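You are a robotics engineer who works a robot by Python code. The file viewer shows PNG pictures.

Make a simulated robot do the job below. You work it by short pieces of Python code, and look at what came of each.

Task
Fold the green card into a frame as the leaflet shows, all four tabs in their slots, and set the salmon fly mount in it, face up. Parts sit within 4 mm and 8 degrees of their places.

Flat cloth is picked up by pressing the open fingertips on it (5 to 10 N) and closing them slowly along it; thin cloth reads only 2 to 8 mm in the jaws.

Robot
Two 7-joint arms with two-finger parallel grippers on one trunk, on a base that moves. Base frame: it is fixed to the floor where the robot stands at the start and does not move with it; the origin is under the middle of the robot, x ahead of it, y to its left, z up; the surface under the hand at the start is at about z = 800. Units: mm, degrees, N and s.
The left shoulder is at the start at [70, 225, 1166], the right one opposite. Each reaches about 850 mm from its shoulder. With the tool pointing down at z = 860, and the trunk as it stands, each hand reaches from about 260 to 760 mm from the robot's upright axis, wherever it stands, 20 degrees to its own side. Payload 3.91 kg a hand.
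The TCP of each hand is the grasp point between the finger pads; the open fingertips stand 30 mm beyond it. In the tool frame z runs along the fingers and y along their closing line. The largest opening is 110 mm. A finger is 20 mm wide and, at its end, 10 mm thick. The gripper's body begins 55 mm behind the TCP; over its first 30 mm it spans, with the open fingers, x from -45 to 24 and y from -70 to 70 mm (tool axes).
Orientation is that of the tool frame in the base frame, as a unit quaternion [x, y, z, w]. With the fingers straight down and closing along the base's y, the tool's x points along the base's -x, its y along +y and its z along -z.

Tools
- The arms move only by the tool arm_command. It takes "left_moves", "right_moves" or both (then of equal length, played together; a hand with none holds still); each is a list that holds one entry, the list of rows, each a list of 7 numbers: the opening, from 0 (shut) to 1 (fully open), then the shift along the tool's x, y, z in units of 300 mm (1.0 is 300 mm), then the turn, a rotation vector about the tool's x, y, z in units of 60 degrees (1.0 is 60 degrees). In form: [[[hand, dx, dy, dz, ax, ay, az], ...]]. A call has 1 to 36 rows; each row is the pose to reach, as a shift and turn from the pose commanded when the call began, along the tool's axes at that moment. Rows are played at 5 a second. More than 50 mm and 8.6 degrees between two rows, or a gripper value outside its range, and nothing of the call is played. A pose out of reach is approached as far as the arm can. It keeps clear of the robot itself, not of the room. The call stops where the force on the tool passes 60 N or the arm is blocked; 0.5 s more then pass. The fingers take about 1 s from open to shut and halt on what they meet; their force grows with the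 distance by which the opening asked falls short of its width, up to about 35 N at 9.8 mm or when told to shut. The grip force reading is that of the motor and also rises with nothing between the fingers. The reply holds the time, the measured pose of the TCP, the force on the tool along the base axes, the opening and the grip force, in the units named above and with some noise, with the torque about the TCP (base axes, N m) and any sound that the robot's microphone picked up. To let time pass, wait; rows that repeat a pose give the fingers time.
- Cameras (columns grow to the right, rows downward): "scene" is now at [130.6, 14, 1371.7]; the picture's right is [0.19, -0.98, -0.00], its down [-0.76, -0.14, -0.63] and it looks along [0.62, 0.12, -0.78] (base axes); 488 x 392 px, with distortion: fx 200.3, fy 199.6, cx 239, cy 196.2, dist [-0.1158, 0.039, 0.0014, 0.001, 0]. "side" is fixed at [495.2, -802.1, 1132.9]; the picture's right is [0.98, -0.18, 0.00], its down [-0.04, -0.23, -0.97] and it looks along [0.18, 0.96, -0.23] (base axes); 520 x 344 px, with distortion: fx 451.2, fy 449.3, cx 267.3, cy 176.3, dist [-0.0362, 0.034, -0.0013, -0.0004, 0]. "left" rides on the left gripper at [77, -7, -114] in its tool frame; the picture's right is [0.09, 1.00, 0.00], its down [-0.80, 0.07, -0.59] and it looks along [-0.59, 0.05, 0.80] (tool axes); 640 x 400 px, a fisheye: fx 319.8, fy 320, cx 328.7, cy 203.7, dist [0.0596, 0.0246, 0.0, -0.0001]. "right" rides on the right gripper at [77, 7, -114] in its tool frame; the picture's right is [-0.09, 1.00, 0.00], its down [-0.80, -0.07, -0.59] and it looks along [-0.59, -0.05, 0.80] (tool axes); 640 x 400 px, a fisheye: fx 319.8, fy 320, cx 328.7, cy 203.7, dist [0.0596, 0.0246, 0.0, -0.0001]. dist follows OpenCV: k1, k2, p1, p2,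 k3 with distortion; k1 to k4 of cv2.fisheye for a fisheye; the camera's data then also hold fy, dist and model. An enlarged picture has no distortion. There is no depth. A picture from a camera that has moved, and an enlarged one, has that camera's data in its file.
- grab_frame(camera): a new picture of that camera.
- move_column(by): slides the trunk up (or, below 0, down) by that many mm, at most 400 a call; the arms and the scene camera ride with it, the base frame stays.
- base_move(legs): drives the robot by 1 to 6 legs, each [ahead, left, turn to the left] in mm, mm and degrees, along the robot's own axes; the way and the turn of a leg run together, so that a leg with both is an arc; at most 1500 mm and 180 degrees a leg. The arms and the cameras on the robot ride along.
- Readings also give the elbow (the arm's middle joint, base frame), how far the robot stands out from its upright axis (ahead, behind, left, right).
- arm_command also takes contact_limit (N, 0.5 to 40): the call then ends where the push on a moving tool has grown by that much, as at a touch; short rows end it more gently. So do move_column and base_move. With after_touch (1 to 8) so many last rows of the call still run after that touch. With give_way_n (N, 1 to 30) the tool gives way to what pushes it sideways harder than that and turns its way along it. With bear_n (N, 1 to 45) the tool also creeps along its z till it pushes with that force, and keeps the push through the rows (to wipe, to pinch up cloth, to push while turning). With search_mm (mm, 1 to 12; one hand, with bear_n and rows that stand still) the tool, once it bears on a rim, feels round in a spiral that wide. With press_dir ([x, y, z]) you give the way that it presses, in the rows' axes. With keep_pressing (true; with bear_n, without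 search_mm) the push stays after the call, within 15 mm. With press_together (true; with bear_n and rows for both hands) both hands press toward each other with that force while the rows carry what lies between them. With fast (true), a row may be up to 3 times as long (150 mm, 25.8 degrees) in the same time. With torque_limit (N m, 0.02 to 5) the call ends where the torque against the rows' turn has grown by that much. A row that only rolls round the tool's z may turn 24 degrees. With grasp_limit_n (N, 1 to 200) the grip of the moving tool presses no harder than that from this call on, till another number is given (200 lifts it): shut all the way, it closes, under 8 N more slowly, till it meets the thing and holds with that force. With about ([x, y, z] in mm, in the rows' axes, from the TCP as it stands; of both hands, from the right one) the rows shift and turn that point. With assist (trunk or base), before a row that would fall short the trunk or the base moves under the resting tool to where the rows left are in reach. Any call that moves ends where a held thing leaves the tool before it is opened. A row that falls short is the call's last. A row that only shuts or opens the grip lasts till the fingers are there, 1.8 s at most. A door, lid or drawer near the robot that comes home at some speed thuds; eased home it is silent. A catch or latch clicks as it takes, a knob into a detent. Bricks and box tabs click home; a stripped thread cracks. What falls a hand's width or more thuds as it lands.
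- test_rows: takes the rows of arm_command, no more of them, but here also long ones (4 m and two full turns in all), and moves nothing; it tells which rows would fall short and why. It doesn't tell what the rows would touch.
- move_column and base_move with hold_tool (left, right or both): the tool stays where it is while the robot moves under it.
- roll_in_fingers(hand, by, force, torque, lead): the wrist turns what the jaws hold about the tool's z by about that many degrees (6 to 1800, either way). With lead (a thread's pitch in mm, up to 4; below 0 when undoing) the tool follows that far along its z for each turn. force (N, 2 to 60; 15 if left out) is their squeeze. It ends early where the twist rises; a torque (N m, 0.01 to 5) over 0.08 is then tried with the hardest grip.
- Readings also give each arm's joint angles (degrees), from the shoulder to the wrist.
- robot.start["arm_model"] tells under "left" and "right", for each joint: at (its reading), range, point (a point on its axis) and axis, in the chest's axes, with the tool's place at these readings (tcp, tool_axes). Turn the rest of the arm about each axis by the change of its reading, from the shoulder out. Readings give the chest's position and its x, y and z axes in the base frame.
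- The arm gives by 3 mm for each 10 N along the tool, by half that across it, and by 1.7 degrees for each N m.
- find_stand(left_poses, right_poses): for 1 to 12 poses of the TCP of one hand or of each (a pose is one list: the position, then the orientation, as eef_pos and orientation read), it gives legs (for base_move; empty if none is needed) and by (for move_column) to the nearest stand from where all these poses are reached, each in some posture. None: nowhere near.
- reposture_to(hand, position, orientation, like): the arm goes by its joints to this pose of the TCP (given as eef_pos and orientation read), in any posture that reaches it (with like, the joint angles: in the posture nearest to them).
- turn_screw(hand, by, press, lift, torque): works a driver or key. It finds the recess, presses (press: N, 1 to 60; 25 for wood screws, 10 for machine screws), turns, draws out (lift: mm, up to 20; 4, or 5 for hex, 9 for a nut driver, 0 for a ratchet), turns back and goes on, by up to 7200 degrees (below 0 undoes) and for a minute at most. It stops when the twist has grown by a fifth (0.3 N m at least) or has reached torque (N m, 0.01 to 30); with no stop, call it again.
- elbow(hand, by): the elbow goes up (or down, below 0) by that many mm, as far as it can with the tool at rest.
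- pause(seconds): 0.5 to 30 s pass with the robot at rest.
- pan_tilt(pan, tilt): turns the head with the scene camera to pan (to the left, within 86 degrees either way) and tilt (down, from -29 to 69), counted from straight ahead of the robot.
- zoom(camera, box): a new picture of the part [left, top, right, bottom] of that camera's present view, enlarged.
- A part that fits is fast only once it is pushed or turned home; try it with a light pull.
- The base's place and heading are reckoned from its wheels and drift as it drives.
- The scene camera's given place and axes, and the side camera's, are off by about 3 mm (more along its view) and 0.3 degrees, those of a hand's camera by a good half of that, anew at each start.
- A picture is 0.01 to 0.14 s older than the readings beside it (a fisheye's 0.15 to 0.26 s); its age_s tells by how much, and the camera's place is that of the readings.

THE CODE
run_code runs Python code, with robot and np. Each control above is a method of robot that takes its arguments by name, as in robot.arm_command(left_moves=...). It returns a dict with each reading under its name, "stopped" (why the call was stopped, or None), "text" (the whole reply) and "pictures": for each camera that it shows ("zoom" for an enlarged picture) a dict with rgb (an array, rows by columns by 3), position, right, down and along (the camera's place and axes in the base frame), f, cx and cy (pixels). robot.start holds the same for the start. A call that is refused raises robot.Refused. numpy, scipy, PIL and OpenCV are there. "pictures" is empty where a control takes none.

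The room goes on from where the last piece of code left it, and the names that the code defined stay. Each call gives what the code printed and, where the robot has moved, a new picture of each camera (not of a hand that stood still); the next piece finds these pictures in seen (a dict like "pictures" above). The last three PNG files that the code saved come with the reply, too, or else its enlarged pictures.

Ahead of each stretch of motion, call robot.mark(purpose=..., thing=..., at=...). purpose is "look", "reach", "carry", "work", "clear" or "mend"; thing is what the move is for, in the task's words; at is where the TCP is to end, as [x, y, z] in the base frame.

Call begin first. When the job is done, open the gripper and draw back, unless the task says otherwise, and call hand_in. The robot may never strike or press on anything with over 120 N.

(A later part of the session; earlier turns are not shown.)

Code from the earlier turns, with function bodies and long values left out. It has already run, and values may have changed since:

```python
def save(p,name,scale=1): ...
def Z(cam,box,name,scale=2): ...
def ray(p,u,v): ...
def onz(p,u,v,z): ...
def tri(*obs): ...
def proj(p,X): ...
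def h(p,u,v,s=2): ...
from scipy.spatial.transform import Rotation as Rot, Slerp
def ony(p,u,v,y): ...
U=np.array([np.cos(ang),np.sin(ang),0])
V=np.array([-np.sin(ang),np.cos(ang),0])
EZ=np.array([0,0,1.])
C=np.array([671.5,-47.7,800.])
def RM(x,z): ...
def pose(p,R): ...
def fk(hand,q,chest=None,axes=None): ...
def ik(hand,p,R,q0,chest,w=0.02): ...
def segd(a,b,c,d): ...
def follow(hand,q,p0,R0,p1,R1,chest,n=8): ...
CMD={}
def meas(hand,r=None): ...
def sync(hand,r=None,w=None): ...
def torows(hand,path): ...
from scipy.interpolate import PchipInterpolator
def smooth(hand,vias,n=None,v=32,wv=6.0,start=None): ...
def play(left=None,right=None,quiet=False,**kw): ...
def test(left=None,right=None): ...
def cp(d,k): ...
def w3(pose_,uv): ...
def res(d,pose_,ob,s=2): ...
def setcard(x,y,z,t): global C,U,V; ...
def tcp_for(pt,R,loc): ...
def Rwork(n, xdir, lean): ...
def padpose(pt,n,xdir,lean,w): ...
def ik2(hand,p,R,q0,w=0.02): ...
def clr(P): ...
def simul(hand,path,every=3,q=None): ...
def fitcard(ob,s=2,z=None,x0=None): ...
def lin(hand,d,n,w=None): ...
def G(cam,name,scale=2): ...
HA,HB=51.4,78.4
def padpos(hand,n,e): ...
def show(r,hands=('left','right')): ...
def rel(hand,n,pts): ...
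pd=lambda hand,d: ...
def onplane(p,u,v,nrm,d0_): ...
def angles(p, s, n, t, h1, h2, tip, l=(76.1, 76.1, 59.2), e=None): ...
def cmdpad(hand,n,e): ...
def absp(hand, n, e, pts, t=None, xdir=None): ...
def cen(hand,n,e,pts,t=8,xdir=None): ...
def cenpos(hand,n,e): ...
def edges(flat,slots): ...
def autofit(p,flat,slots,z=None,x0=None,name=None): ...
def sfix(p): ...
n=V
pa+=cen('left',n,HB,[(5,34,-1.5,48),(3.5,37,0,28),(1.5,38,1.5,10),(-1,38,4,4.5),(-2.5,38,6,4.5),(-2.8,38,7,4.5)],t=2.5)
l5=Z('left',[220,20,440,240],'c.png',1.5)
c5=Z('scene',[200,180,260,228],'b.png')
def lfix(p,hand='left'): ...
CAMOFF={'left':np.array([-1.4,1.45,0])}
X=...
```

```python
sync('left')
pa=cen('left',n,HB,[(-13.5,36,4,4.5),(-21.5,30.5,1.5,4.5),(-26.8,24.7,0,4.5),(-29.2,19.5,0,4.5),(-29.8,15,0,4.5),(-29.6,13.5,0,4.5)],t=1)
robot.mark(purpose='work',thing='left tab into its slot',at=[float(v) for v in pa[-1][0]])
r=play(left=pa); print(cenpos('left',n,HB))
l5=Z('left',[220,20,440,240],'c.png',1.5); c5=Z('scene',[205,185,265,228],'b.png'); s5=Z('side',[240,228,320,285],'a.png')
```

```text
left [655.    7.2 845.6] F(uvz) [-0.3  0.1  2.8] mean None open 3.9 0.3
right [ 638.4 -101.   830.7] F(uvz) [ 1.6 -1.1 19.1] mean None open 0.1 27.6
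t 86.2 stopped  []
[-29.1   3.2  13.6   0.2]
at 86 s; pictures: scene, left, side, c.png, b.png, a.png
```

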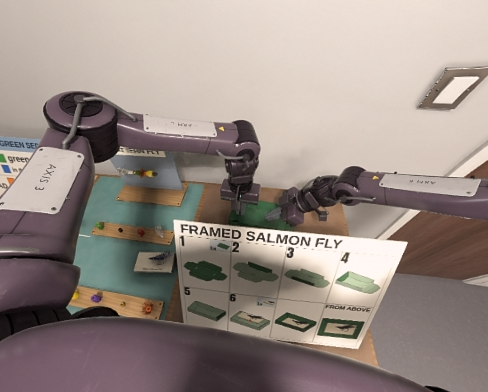

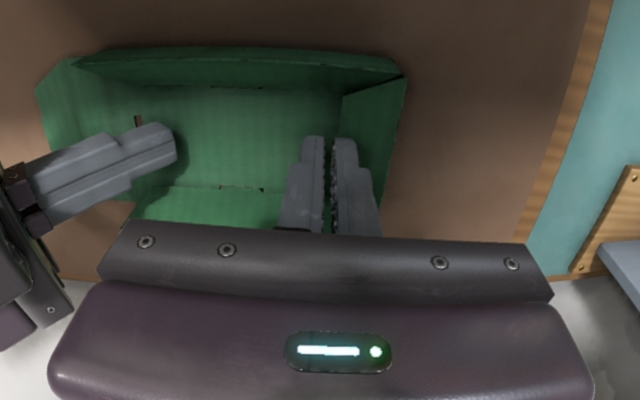

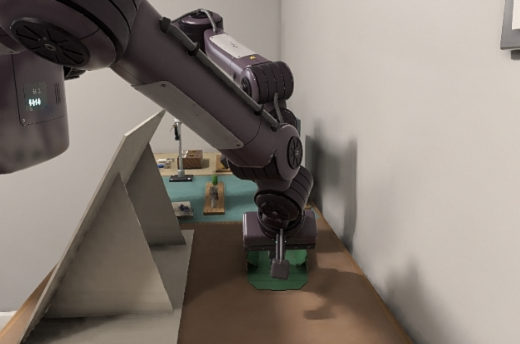

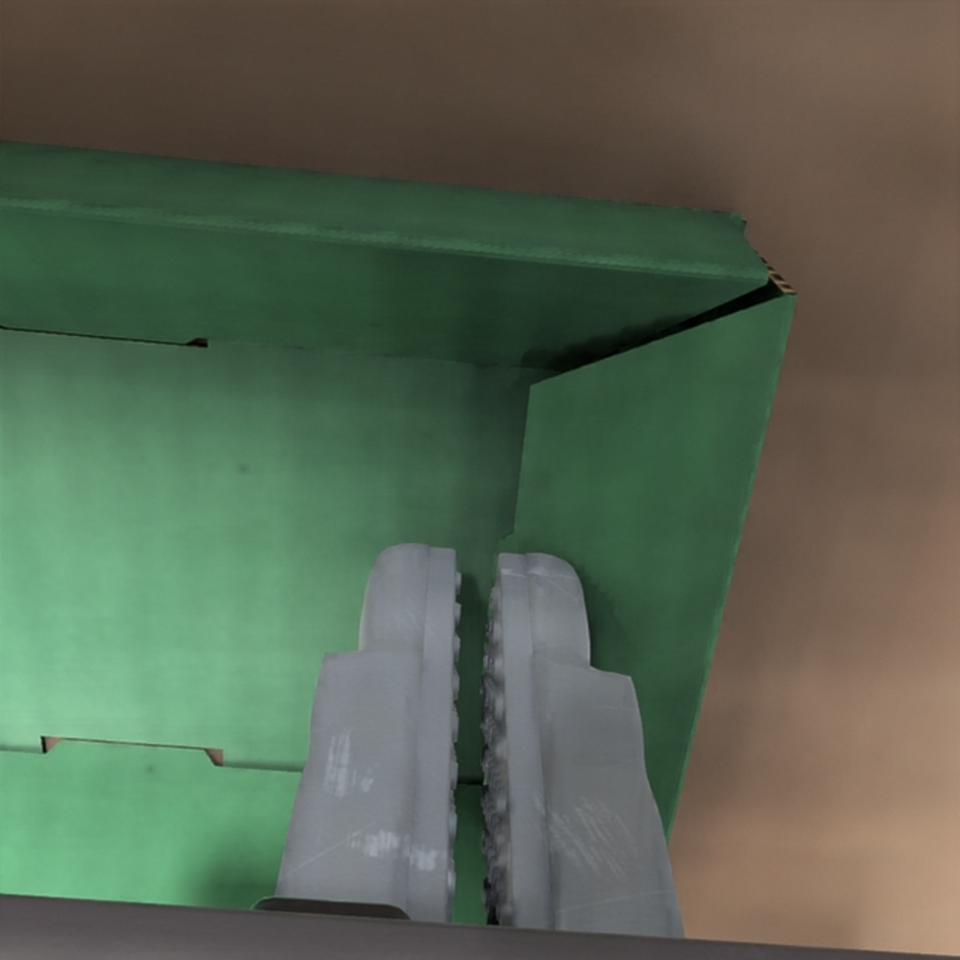

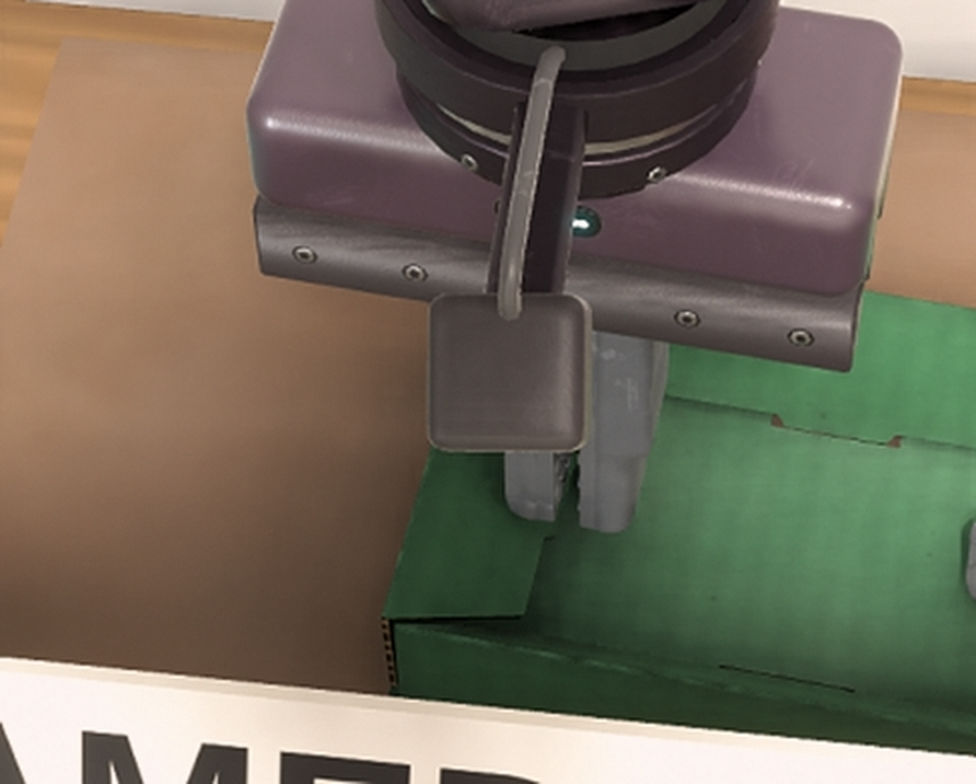

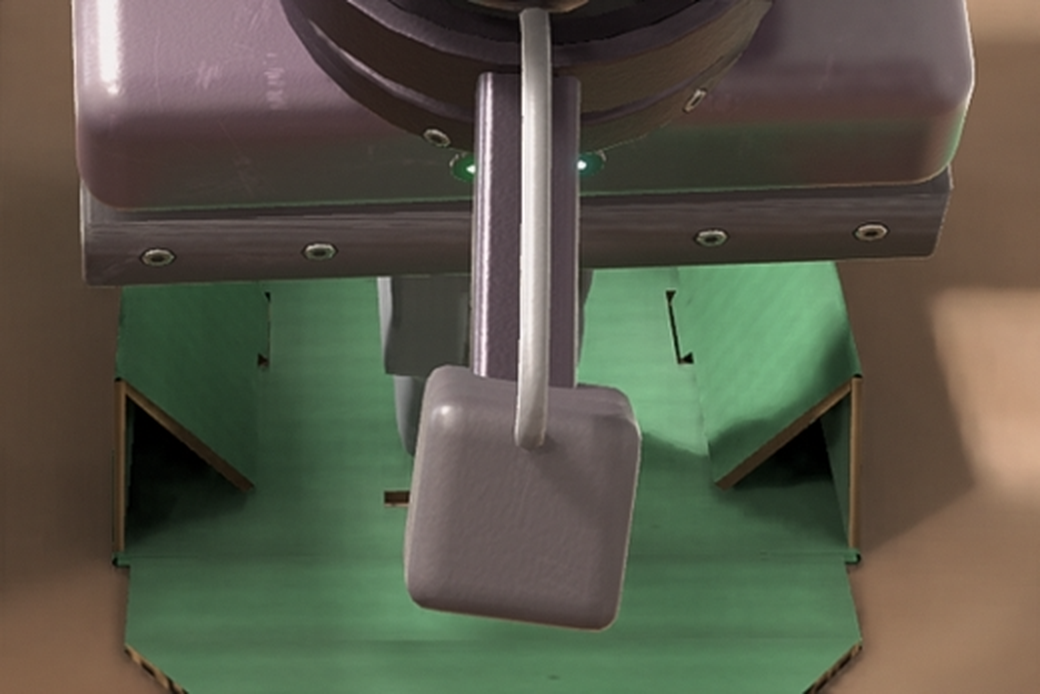

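```python
pa=rel('left',n,[(0.8,-2),(1.6,-3.8),(3,-4.8),(4.4,-5.6),(5,-6)])
r=play(left=pa,contact_limit=9); print(cenpos('left',n,HB))
l5=Z('left',[220,20,440,240],'c.png',1.5); c5=Z('scene',[215,195,255,228],'b.png')
```

```text
left [656.5  10.9 839.1] F(uvz) [0.8 0.5 1.9] mean None open 3.9 0.0
right [ 638.4 -101.   830.7] F(uvz) [ 2.  -1.6 20.1] mean None open 0.1 27.3
t 87.5 stopped  []
[-25.3   2.4   7.1   0.1]
at 88 s; pictures: scene, left, side, c.png, b.png
```

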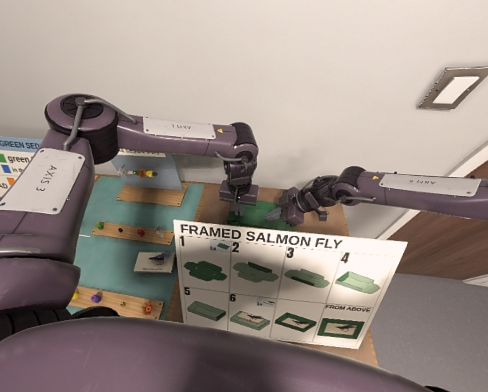

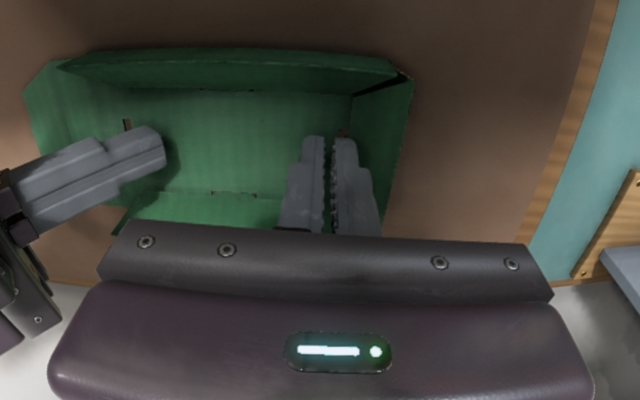

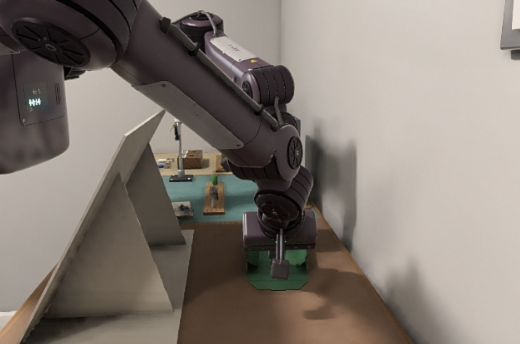

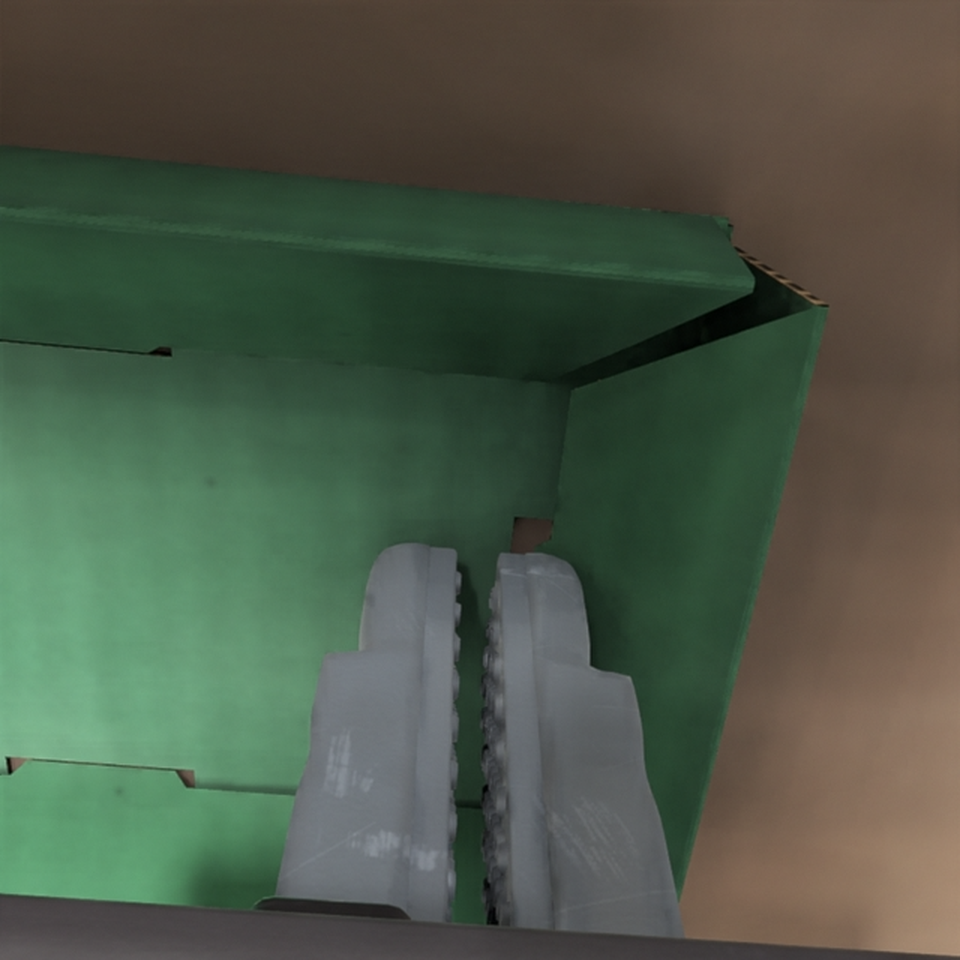

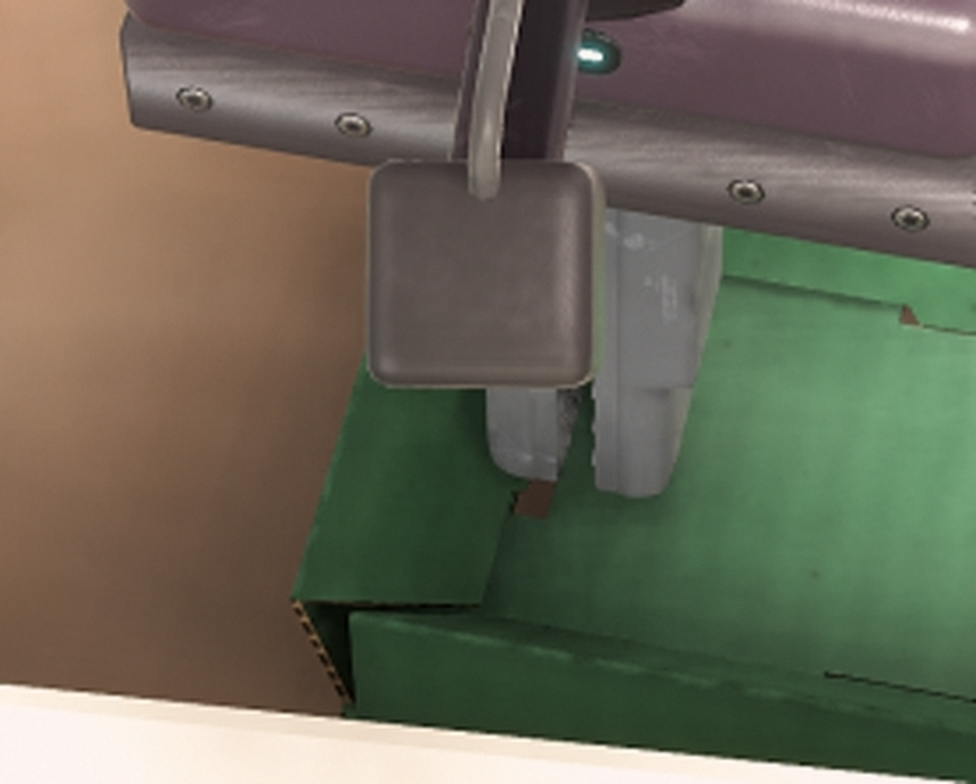

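```python
sync('left')
pa=cen('left',n,HB,[(-26.5,13,0,4.5),(-23,24,0,4.5),(-14,37,0,4.5),(-3,47,0,10),(10,51,0,24),(21,51.5,0,33),(25.5,50.5,0,33),(26,50,0,33)],t=1)
robot.mark(purpose='mend',thing='left flap of the green card',at=[float(v) for v in pa[-1][0]])
r=play(left=pa); print(cenpos('left',n,HB))
l5=Z('left',[200,20,420,240],'c.png',1.5); c5=Z('scene',[200,180,260,228],'b.png')
```

```text
left [667.9  61.  880.3] F(uvz) [-0.3  0.2 -0.4] mean None open 32.7 0.1
right [ 638.4 -101.   830.7] F(uvz) [ 0.7 -1.2 19.4] mean None open 0.1 27.2
t 89.4 stopped  []
[26.1 -0.4 48.3  0.2]
at 89 s; pictures: scene, left, side, c.png, b.png
```

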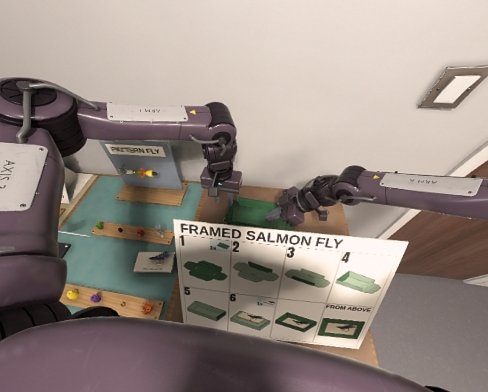

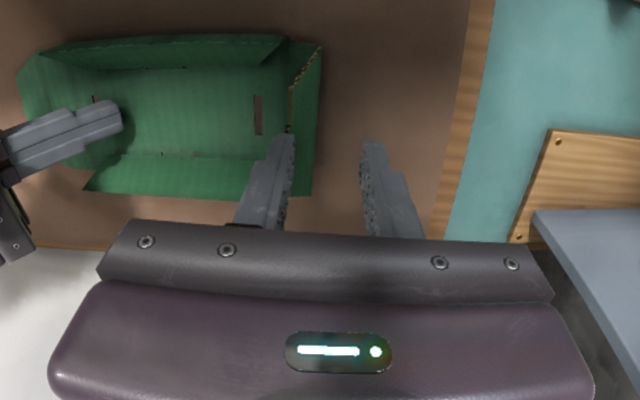

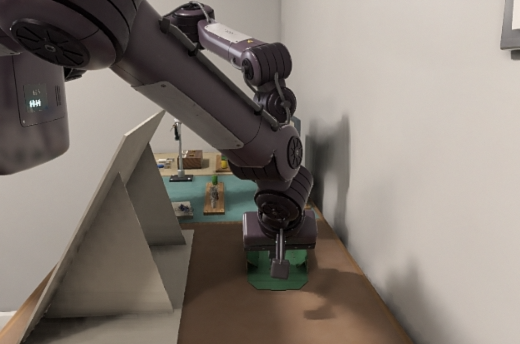

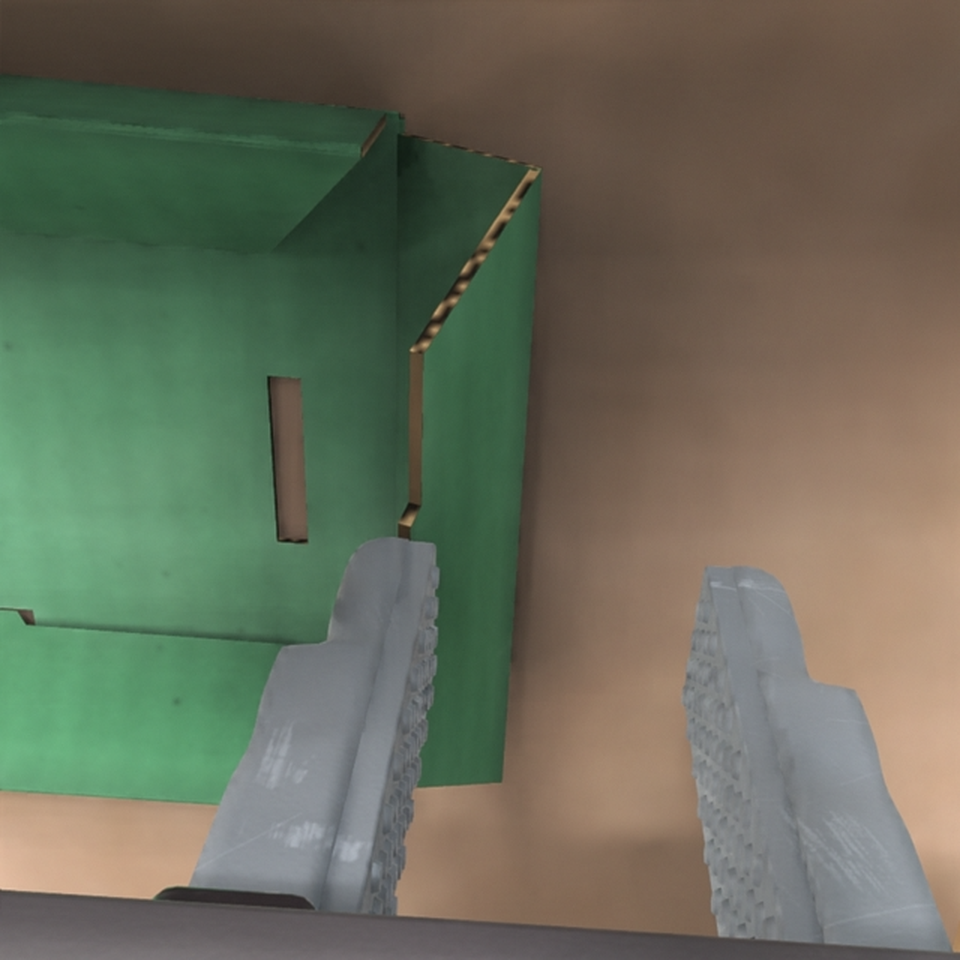

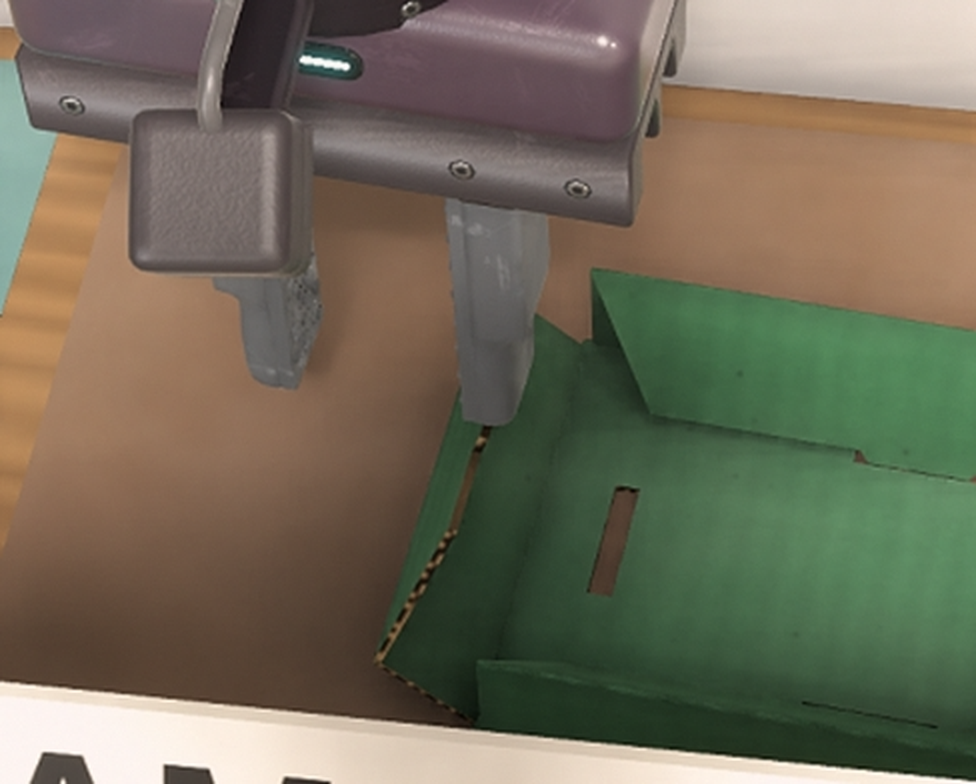

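```python
sync('left')
pa=cen('left',n,HB,[(u,z,0,33) for u,z in [(28.7,47.5),(28,44),(25,42),(19,39.5),(12,34.5),(6,28.5),(2.4,23),(-0.6,16.5),(-1.4,12)]]+[(-1.4,10.5,0,24),(-1.6,10,0,15)],t=0.5)
robot.mark(purpose='work',thing='left tab into its slot',at=[float(v) for v in pa[-1][0]])
r=play(left=pa); print(cenpos('left',n,HB))
l5=Z('left',[220,20,440,240],'c.png',1.5); c5=Z('scene',[210,190,260,228],'b.png')
```

```text
left [660.8  34.8 844.6] F(uvz) [-0.4  0.9  3.1] mean None open 13.4 1.6
right [ 638.4 -100.9  830.7] F(uvz) [ 0.8 -0.8 18.7] mean None open 0.1 26.7
t 92.4 stopped  []
[-1.1  2.3 12.6 -0.1]
at 92 s; pictures: scene, left, side, c.png, b.png
```

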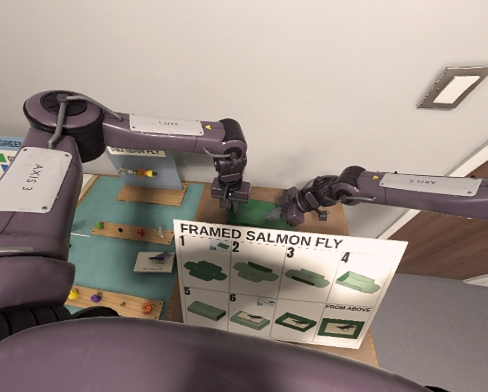

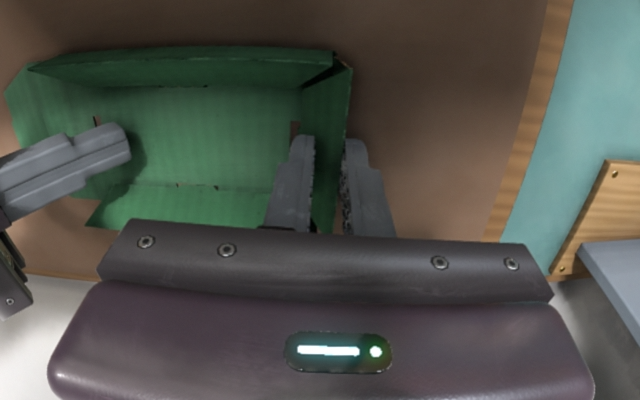

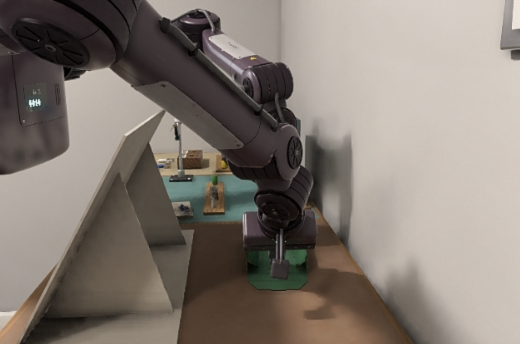

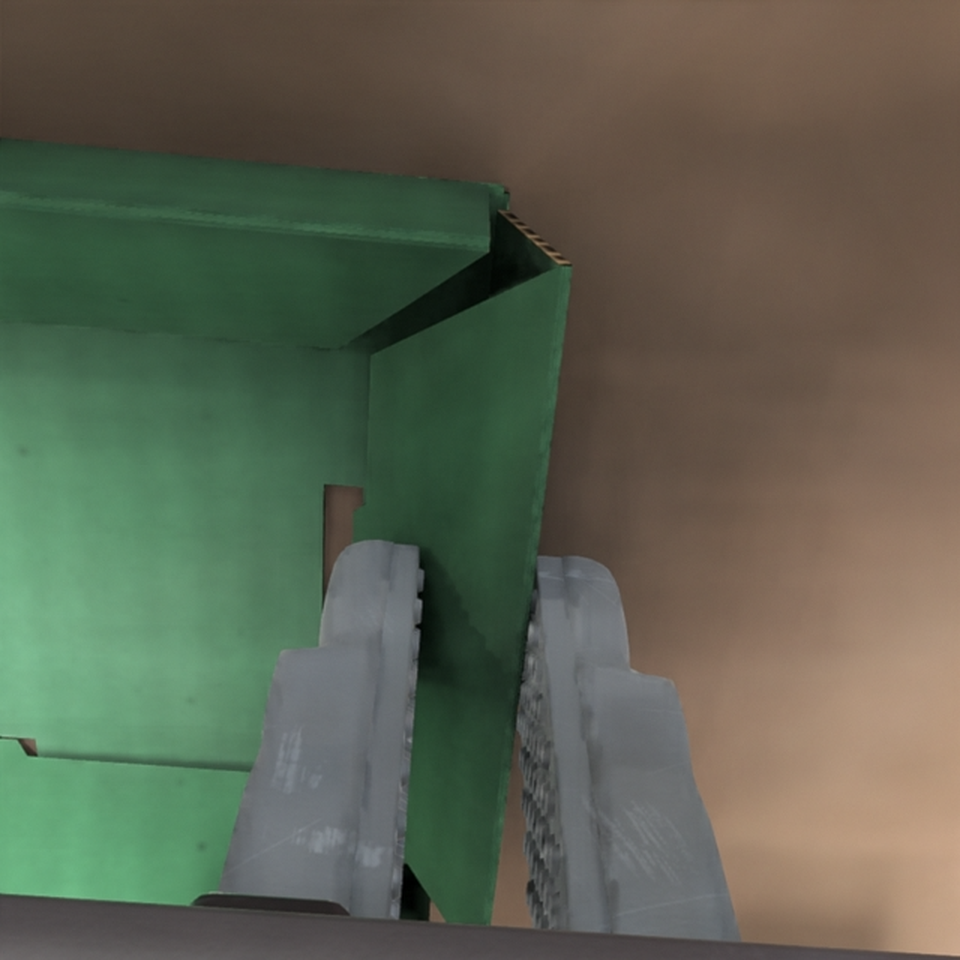

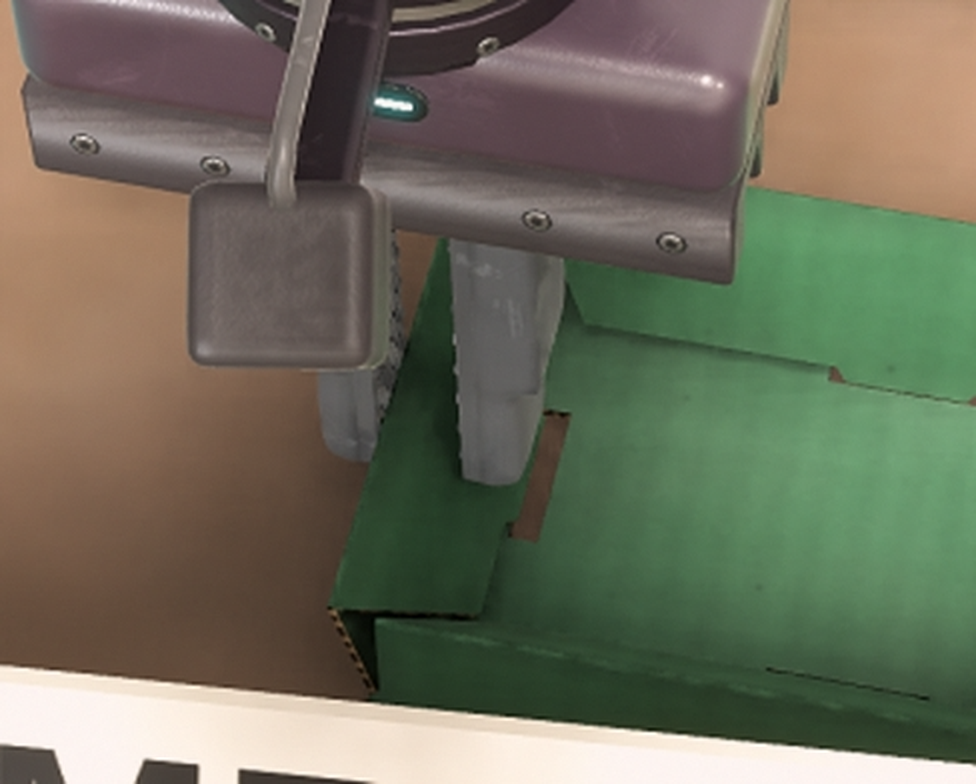

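```python
pa=rel('left',n,[(-2,-0.6),(-4,-1.6),(-5.4,-2.6),(-5.8,-3.4),(-5.8,-3.8)])
r=play(left=pa,contact_limit=8); print(cenpos('left',n,HB))
l5=Z('left',[220,20,440,240],'c.png',1.5); c5=Z('scene',[210,190,260,228],'b.png')
```

```text
left [659.9  28.8 840.6] F(uvz) [ 0.9  1.6 -0.5] mean None open 16.4 0.9
right [ 638.4 -100.9  830.7] F(uvz) [ 0.5 -1.7 19.7] mean None open 0.1 28.0
t 94.0 stopped  ['heard: click']
[-7.1  2.1  8.6 -0. ]
at 94 s; pictures: scene, left, side, c.png, b.png
```

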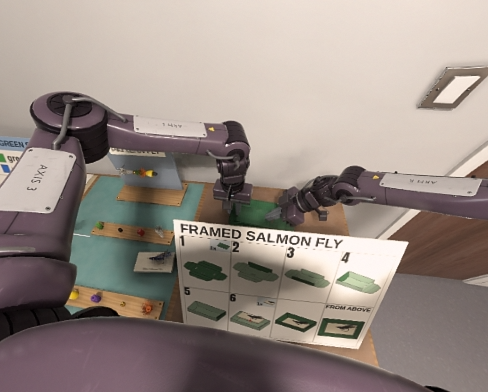

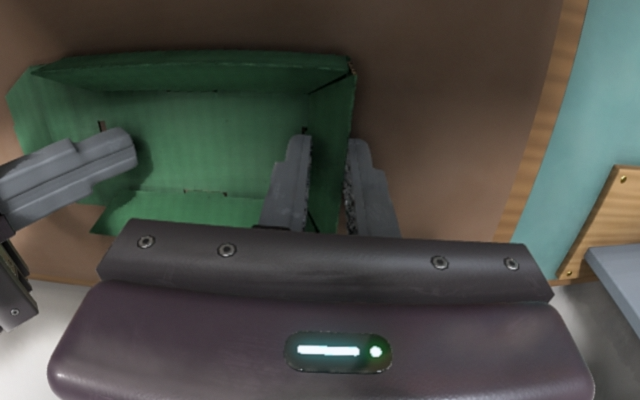

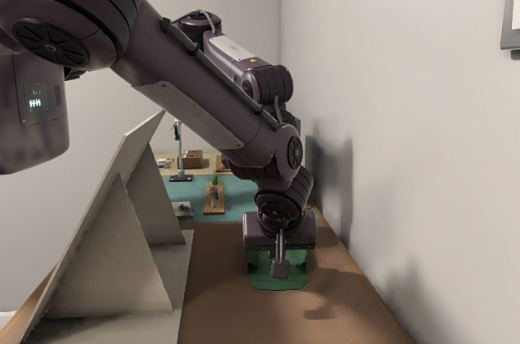

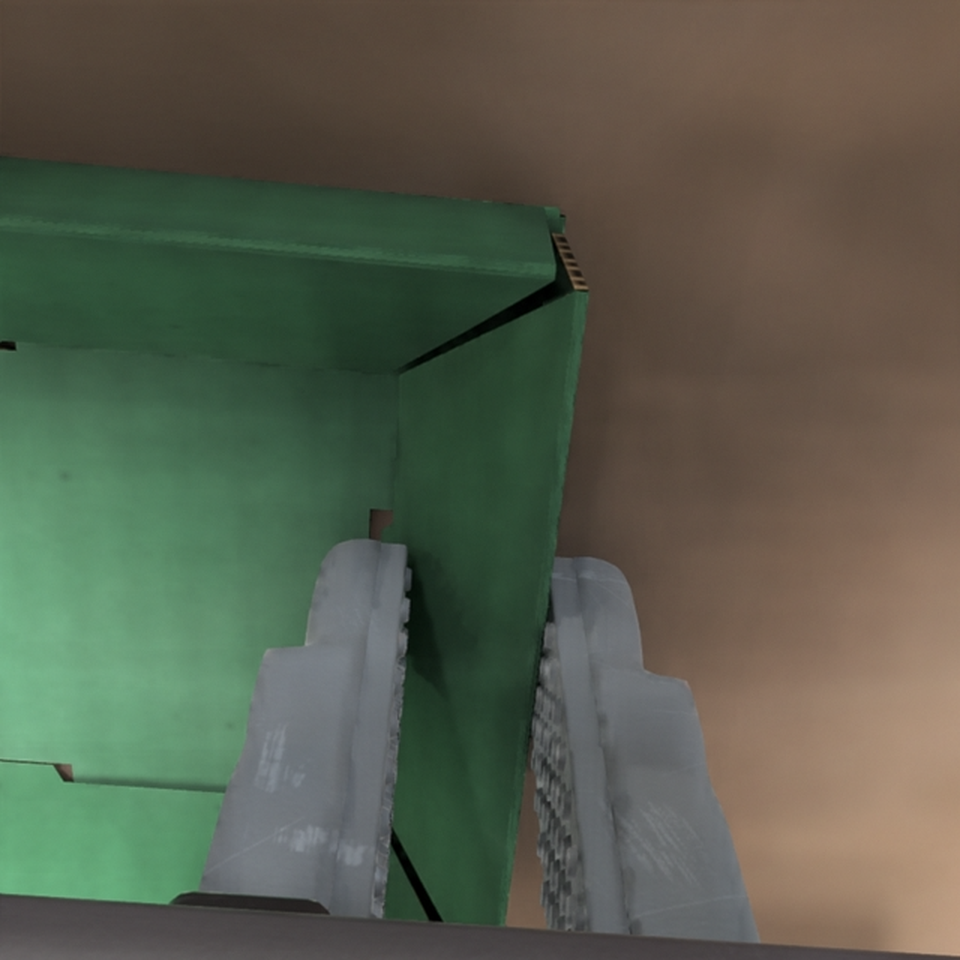

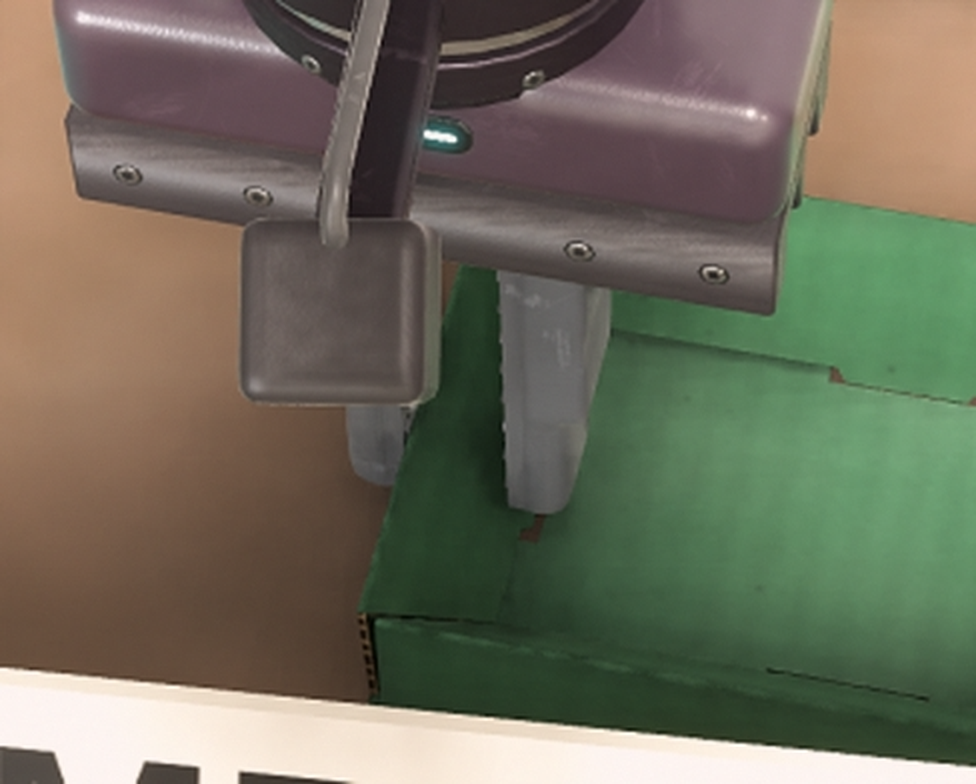

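```python
sync('left',w=16.4); sync('right',w=0)
RLh=Rwork(V,-U,-35); sg=np.sign(RLh[:,1]@V)
PLh=tcp_for(C+46*V+5*EZ,RLh,[0,sg*10,30])
pL=cen('left',V,HB,[(-5.5,9.5,0,22),(-5,18,0,22),(-6,30,-3,22),(-11,37,-8,14),(-20,38,-14,4),(-29,34,-20,0),(-35,27,-26,0),(-38.5,19,-31,0),(-40,13,-34,0)],t=0.5)+[[PLh,RLh,0]]
n=-V
tg=padpose(C+(HB+62)*n+9*EZ,n,-U,-2.8,64)
p,R,w=CMD['right']; sl=Slerp([0,1],Rot.from_matrix([R,tg[1]]))
v1=[tcp_for(C-50*V+22*EZ,sl(.1).as_matrix(),[0,0,30]),sl(.1).as_matrix(),0]
v2=[tcp_for(C-85*V+42*EZ,sl(.55).as_matrix(),[0,0,30]),sl(.55).as_matrix(),15]
pR=[list(CMD['right'])]+smooth('right',[v1,v2,(tg[0]+EZ*8,tg[1],64),tg],wv=6.8)
print(len(pL),len(pR)); simul('left',pL,100); q=simul('right',pR,4)
simul('right',cen('right',n,HB,[(-5,38,10,4.5),(15,22,30,4.5),(28,48,0,33)],t=0,xdir=-U),1,q)
test(left=pL,right=pR)
```

```text
10 17
left 9 [659.  12. 837.] err 0.0 [  90.   43. -110.   93.  -43.   21.  143.] j5 [ 661.  150. 1060.] clr 178 cam 178
right 3 [ 637. -110.  849.] err 0.0 [ 101.   35. -126.   98.  -24.   19.   78.] j5 [ 582. -255. 1060.] clr 98 cam 232
right 7 [ 631. -129.  870.] err 0.0 [ 105.   36. -121.  104.  -39.    9.  110.] j5 [ 570. -229. 1107.] clr 114 cam 159
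right 11 [ 630. -144.  869.] err 0.0 [ 105.   28. -118.   99.  -54.    8.  141.] j5 [ 585. -188. 1126.] clr 134 cam 127
right 15 [ 631. -150.  849.] err 0.0 [ 102.   20. -117.   89.  -65.   13.  161.] j5 [ 615. -155. 1112.] clr 137 cam 137
right 16 [ 631. -150.  843.] err 0.0 [ 101.   20. -117.   89.  -64.   12.  161.] j5 [ 615. -155. 1106.] clr 133 cam 142
right 0 [ 638. -109.  870.] err 0.0 [ 104.    2. -118.   77.  -76.   17.  164.] j5 [ 626.  -55. 1126.] clr 152 cam 132
right 1 [ 636. -119.  850.] err 0.0 [ 102.  -19. -135.   60.  -84.   27.  161.] j5 [ 628.   23. 1067.] clr 122 cam 155
right 2 [ 632. -147.  880.] err 0.0 [ 109.   16. -121.   90.  -65.   18.  164.] j5 [ 610. -136. 1141.] clr 161 cam 121
every row is in reach
at 94 s; pictures: scene, side
```

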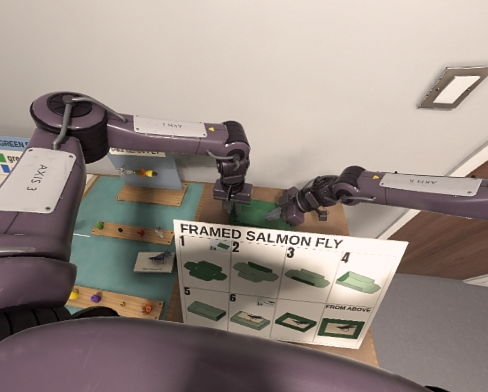

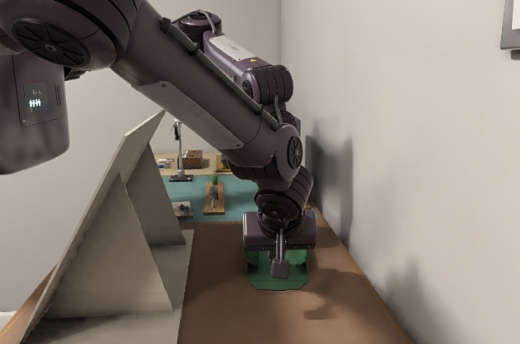

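```python
def resample(hand,path,m):
    K=[CMD[hand]]+path; s=np.arange(len(K)); ss=np.linspace(0,s[-1],m+1)[1:]
    P=PchipInterpolator(s,np.array([k[0] for k in K]))(ss); Rr=Slerp(s,Rot.from_matrix([k[1] for k in K]))(ss).as_matrix(); W=[K[int(np.ceil(x-1e-9))][2] for x in ss]
    return [[P[i],Rr[i],W[i]] for i in range(m)]
pL=resample('left',pL,len(pR))
robot.mark(purpose='reach',thing='right flap of the green card',at=[float(v) for v in tg[0]])
r=play(left=pL,right=pR); print(padpos('right',n,HB))
p,R=meas('left'); X=p+R@[0,sg*10,30]-C; print('holder edge',X@U,X@V,X[2])
l6=G('left','a.png'); r6=G('right','b.png'); s5=Z('side',[225,210,335,300],'c.png')
```

```text
left [658.8  11.6 835.8] F(uvz) [-0.  -0.3 -0.1] mean None open 0.0 27.5
right [ 628.4 -150.1  833.7] F(uvz) [-0.3  0.1  0.4] mean None open 64.0 0.1
t 98.6 stopped  []
[63.  -2.9  0.7]
holder edge -0.16569834429882938 44.996179870150286 3.5319354190794456
at 99 s; pictures: scene, right, left, side, a.png, b.png, c.png
```

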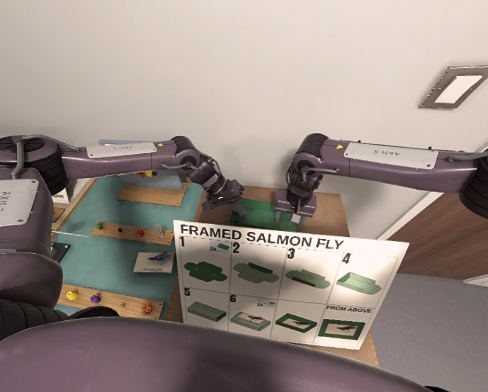

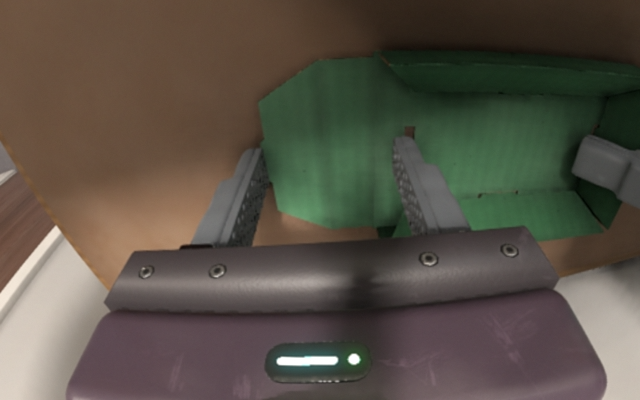

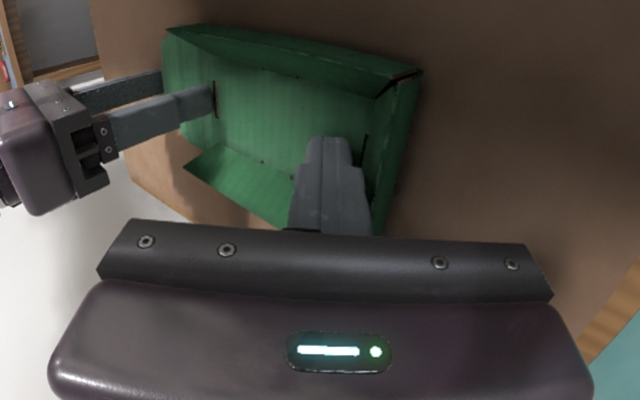

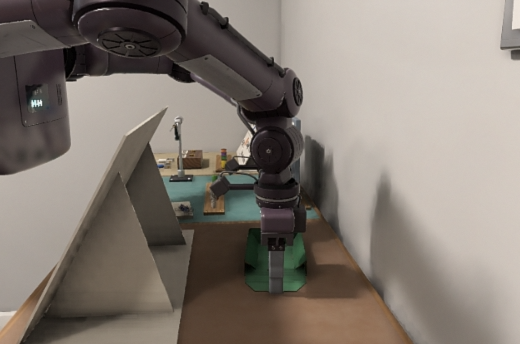

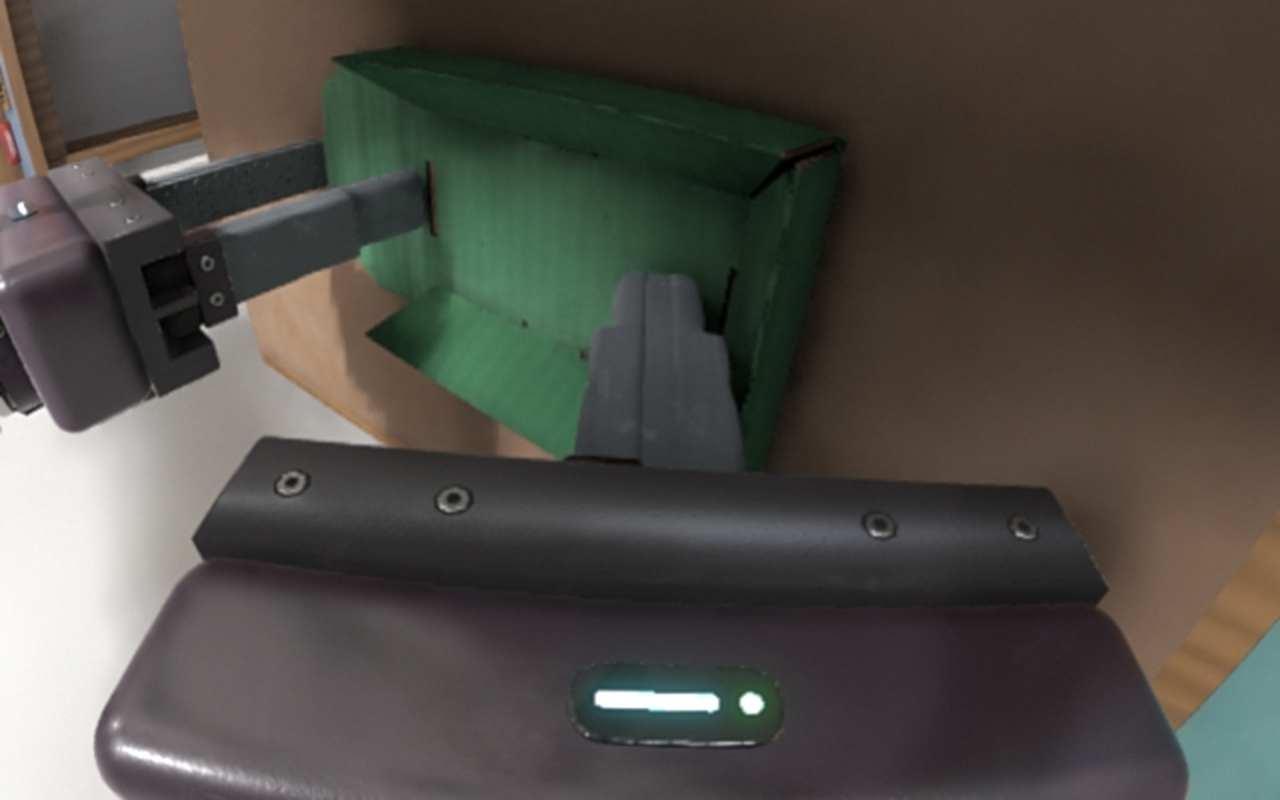

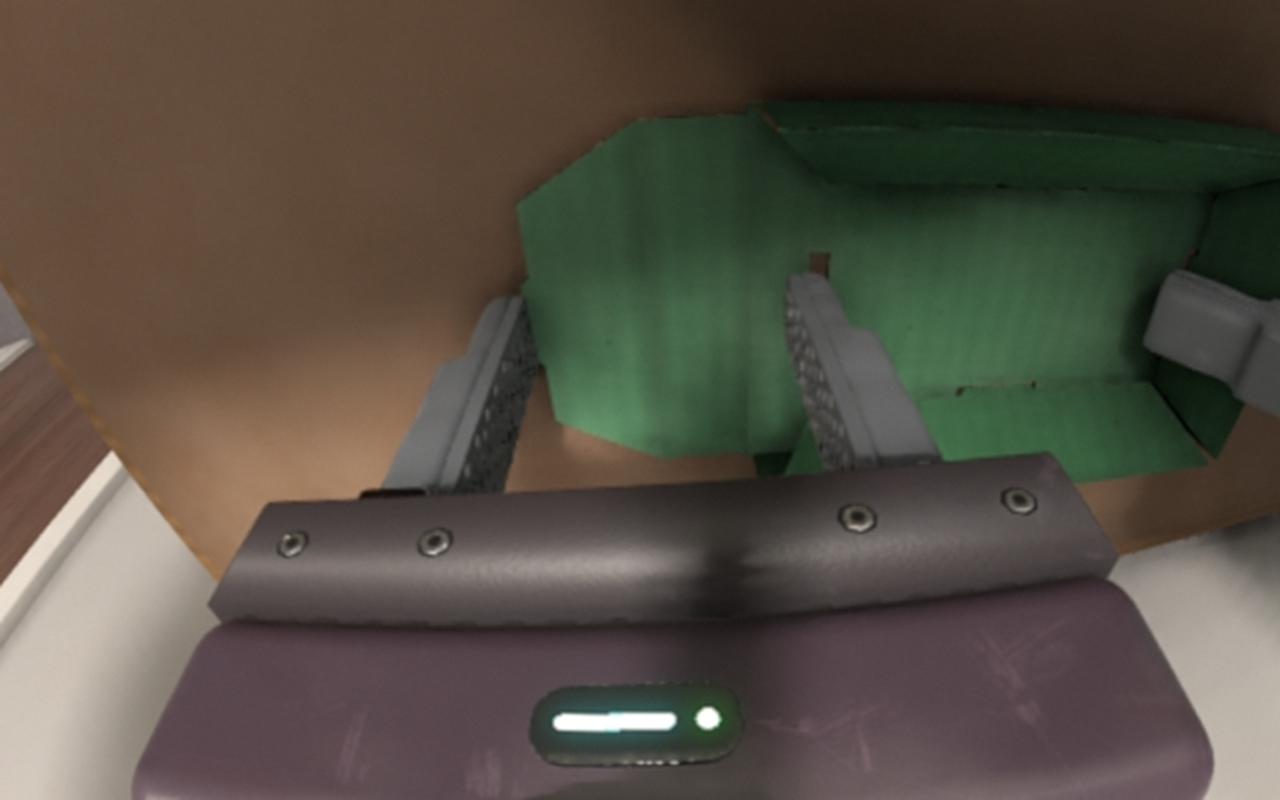

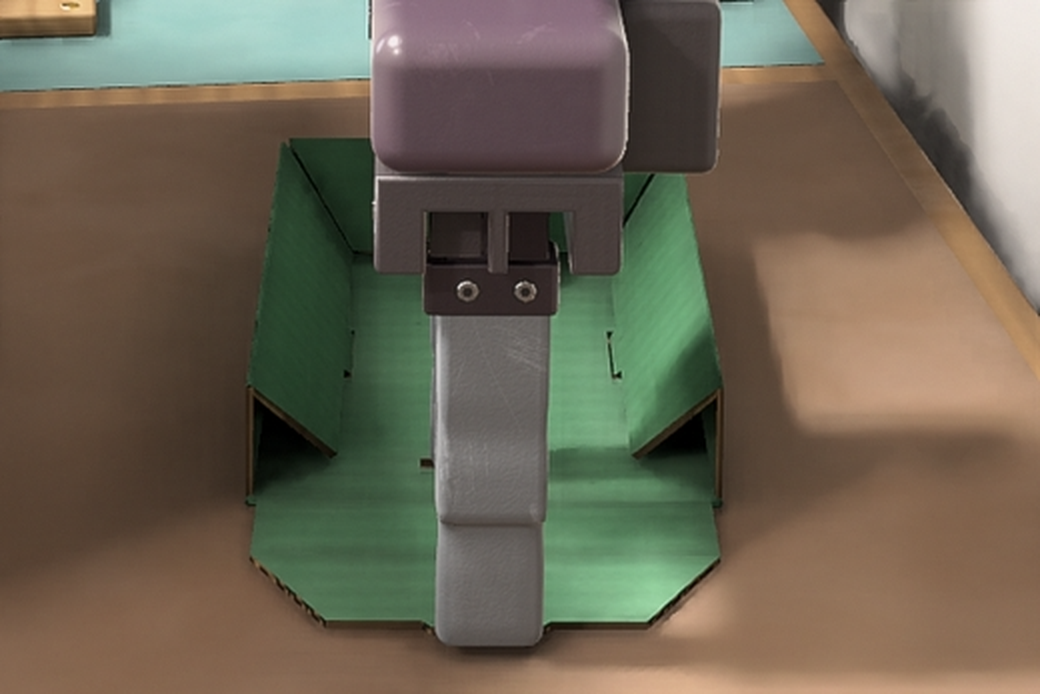

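```python
sync('left'); sync('right')
robot.mark(purpose='work',thing='green card',at=[float(v) for v in CMD['left'][0]-EZ*4])
r=play(left=[list(CMD['left'])]*5,bear_n=20,press_dir=pd('left',-EZ),keep_pressing=True)
p,R=meas('left'); X=p+R@[0,sg*10,30]-C; print('holder edge',X@U,X@V,X[2]); print(padpos('right',n,HB))
r6=robot.grab_frame(camera='right')['pictures']['right']; xr=autofit(r6,'R','R')
xs=autofit(robot.zoom(camera='side',box=[205,215,345,305])['pictures']['zoom'],'R','',z=802,x0=[649,-48,802,-9.8])
p,R=meas('right'); w=r['right_opening']
rz=Z('right',[230,125,300,205],'a.png',1.5); rz2=Z('right',[370,110,440,190],'b.png',1.5)
for q,s_ in ((rz,-1),(rz2,1)):
    uv=proj(q,[p+R@[10,s_*w/2,30],p+R@[-10,s_*w/2,30]]); print((uv+.5)*1.5-.5)
c5=Z('scene',[265,200,305,232],'c.png')
```

```text
left [658.2  12.5 829.8] F(uvz) [-3.3  2.6 20.9] mean [-0.84, 1.96, 11.29] open 0.0 26.8
right [ 627.7 -149.   835.3] F(uvz) [-0.2 -0.1 -0.2] mean [0.2, 0.04, -0.02] open 64.0 0.1
t 99.7 stopped  []
holder edge -0.8135974469023511 45.40688905433044 -2.3520528027740966
[62.1 -3.7  2.4]
autofit [648.99, -47.04, 801.32, -10.87] n 50 med 0.22
autofit [647.22, -52.64, 802.0, -11.06] n 46 med 0.21
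[[443.9 281.3]
 [535.7 667.5]]
[[287.2 342.4]
 [275.2 745.3]]
at 100 s; pictures: scene, left, side, a.png, b.png, c.png
```

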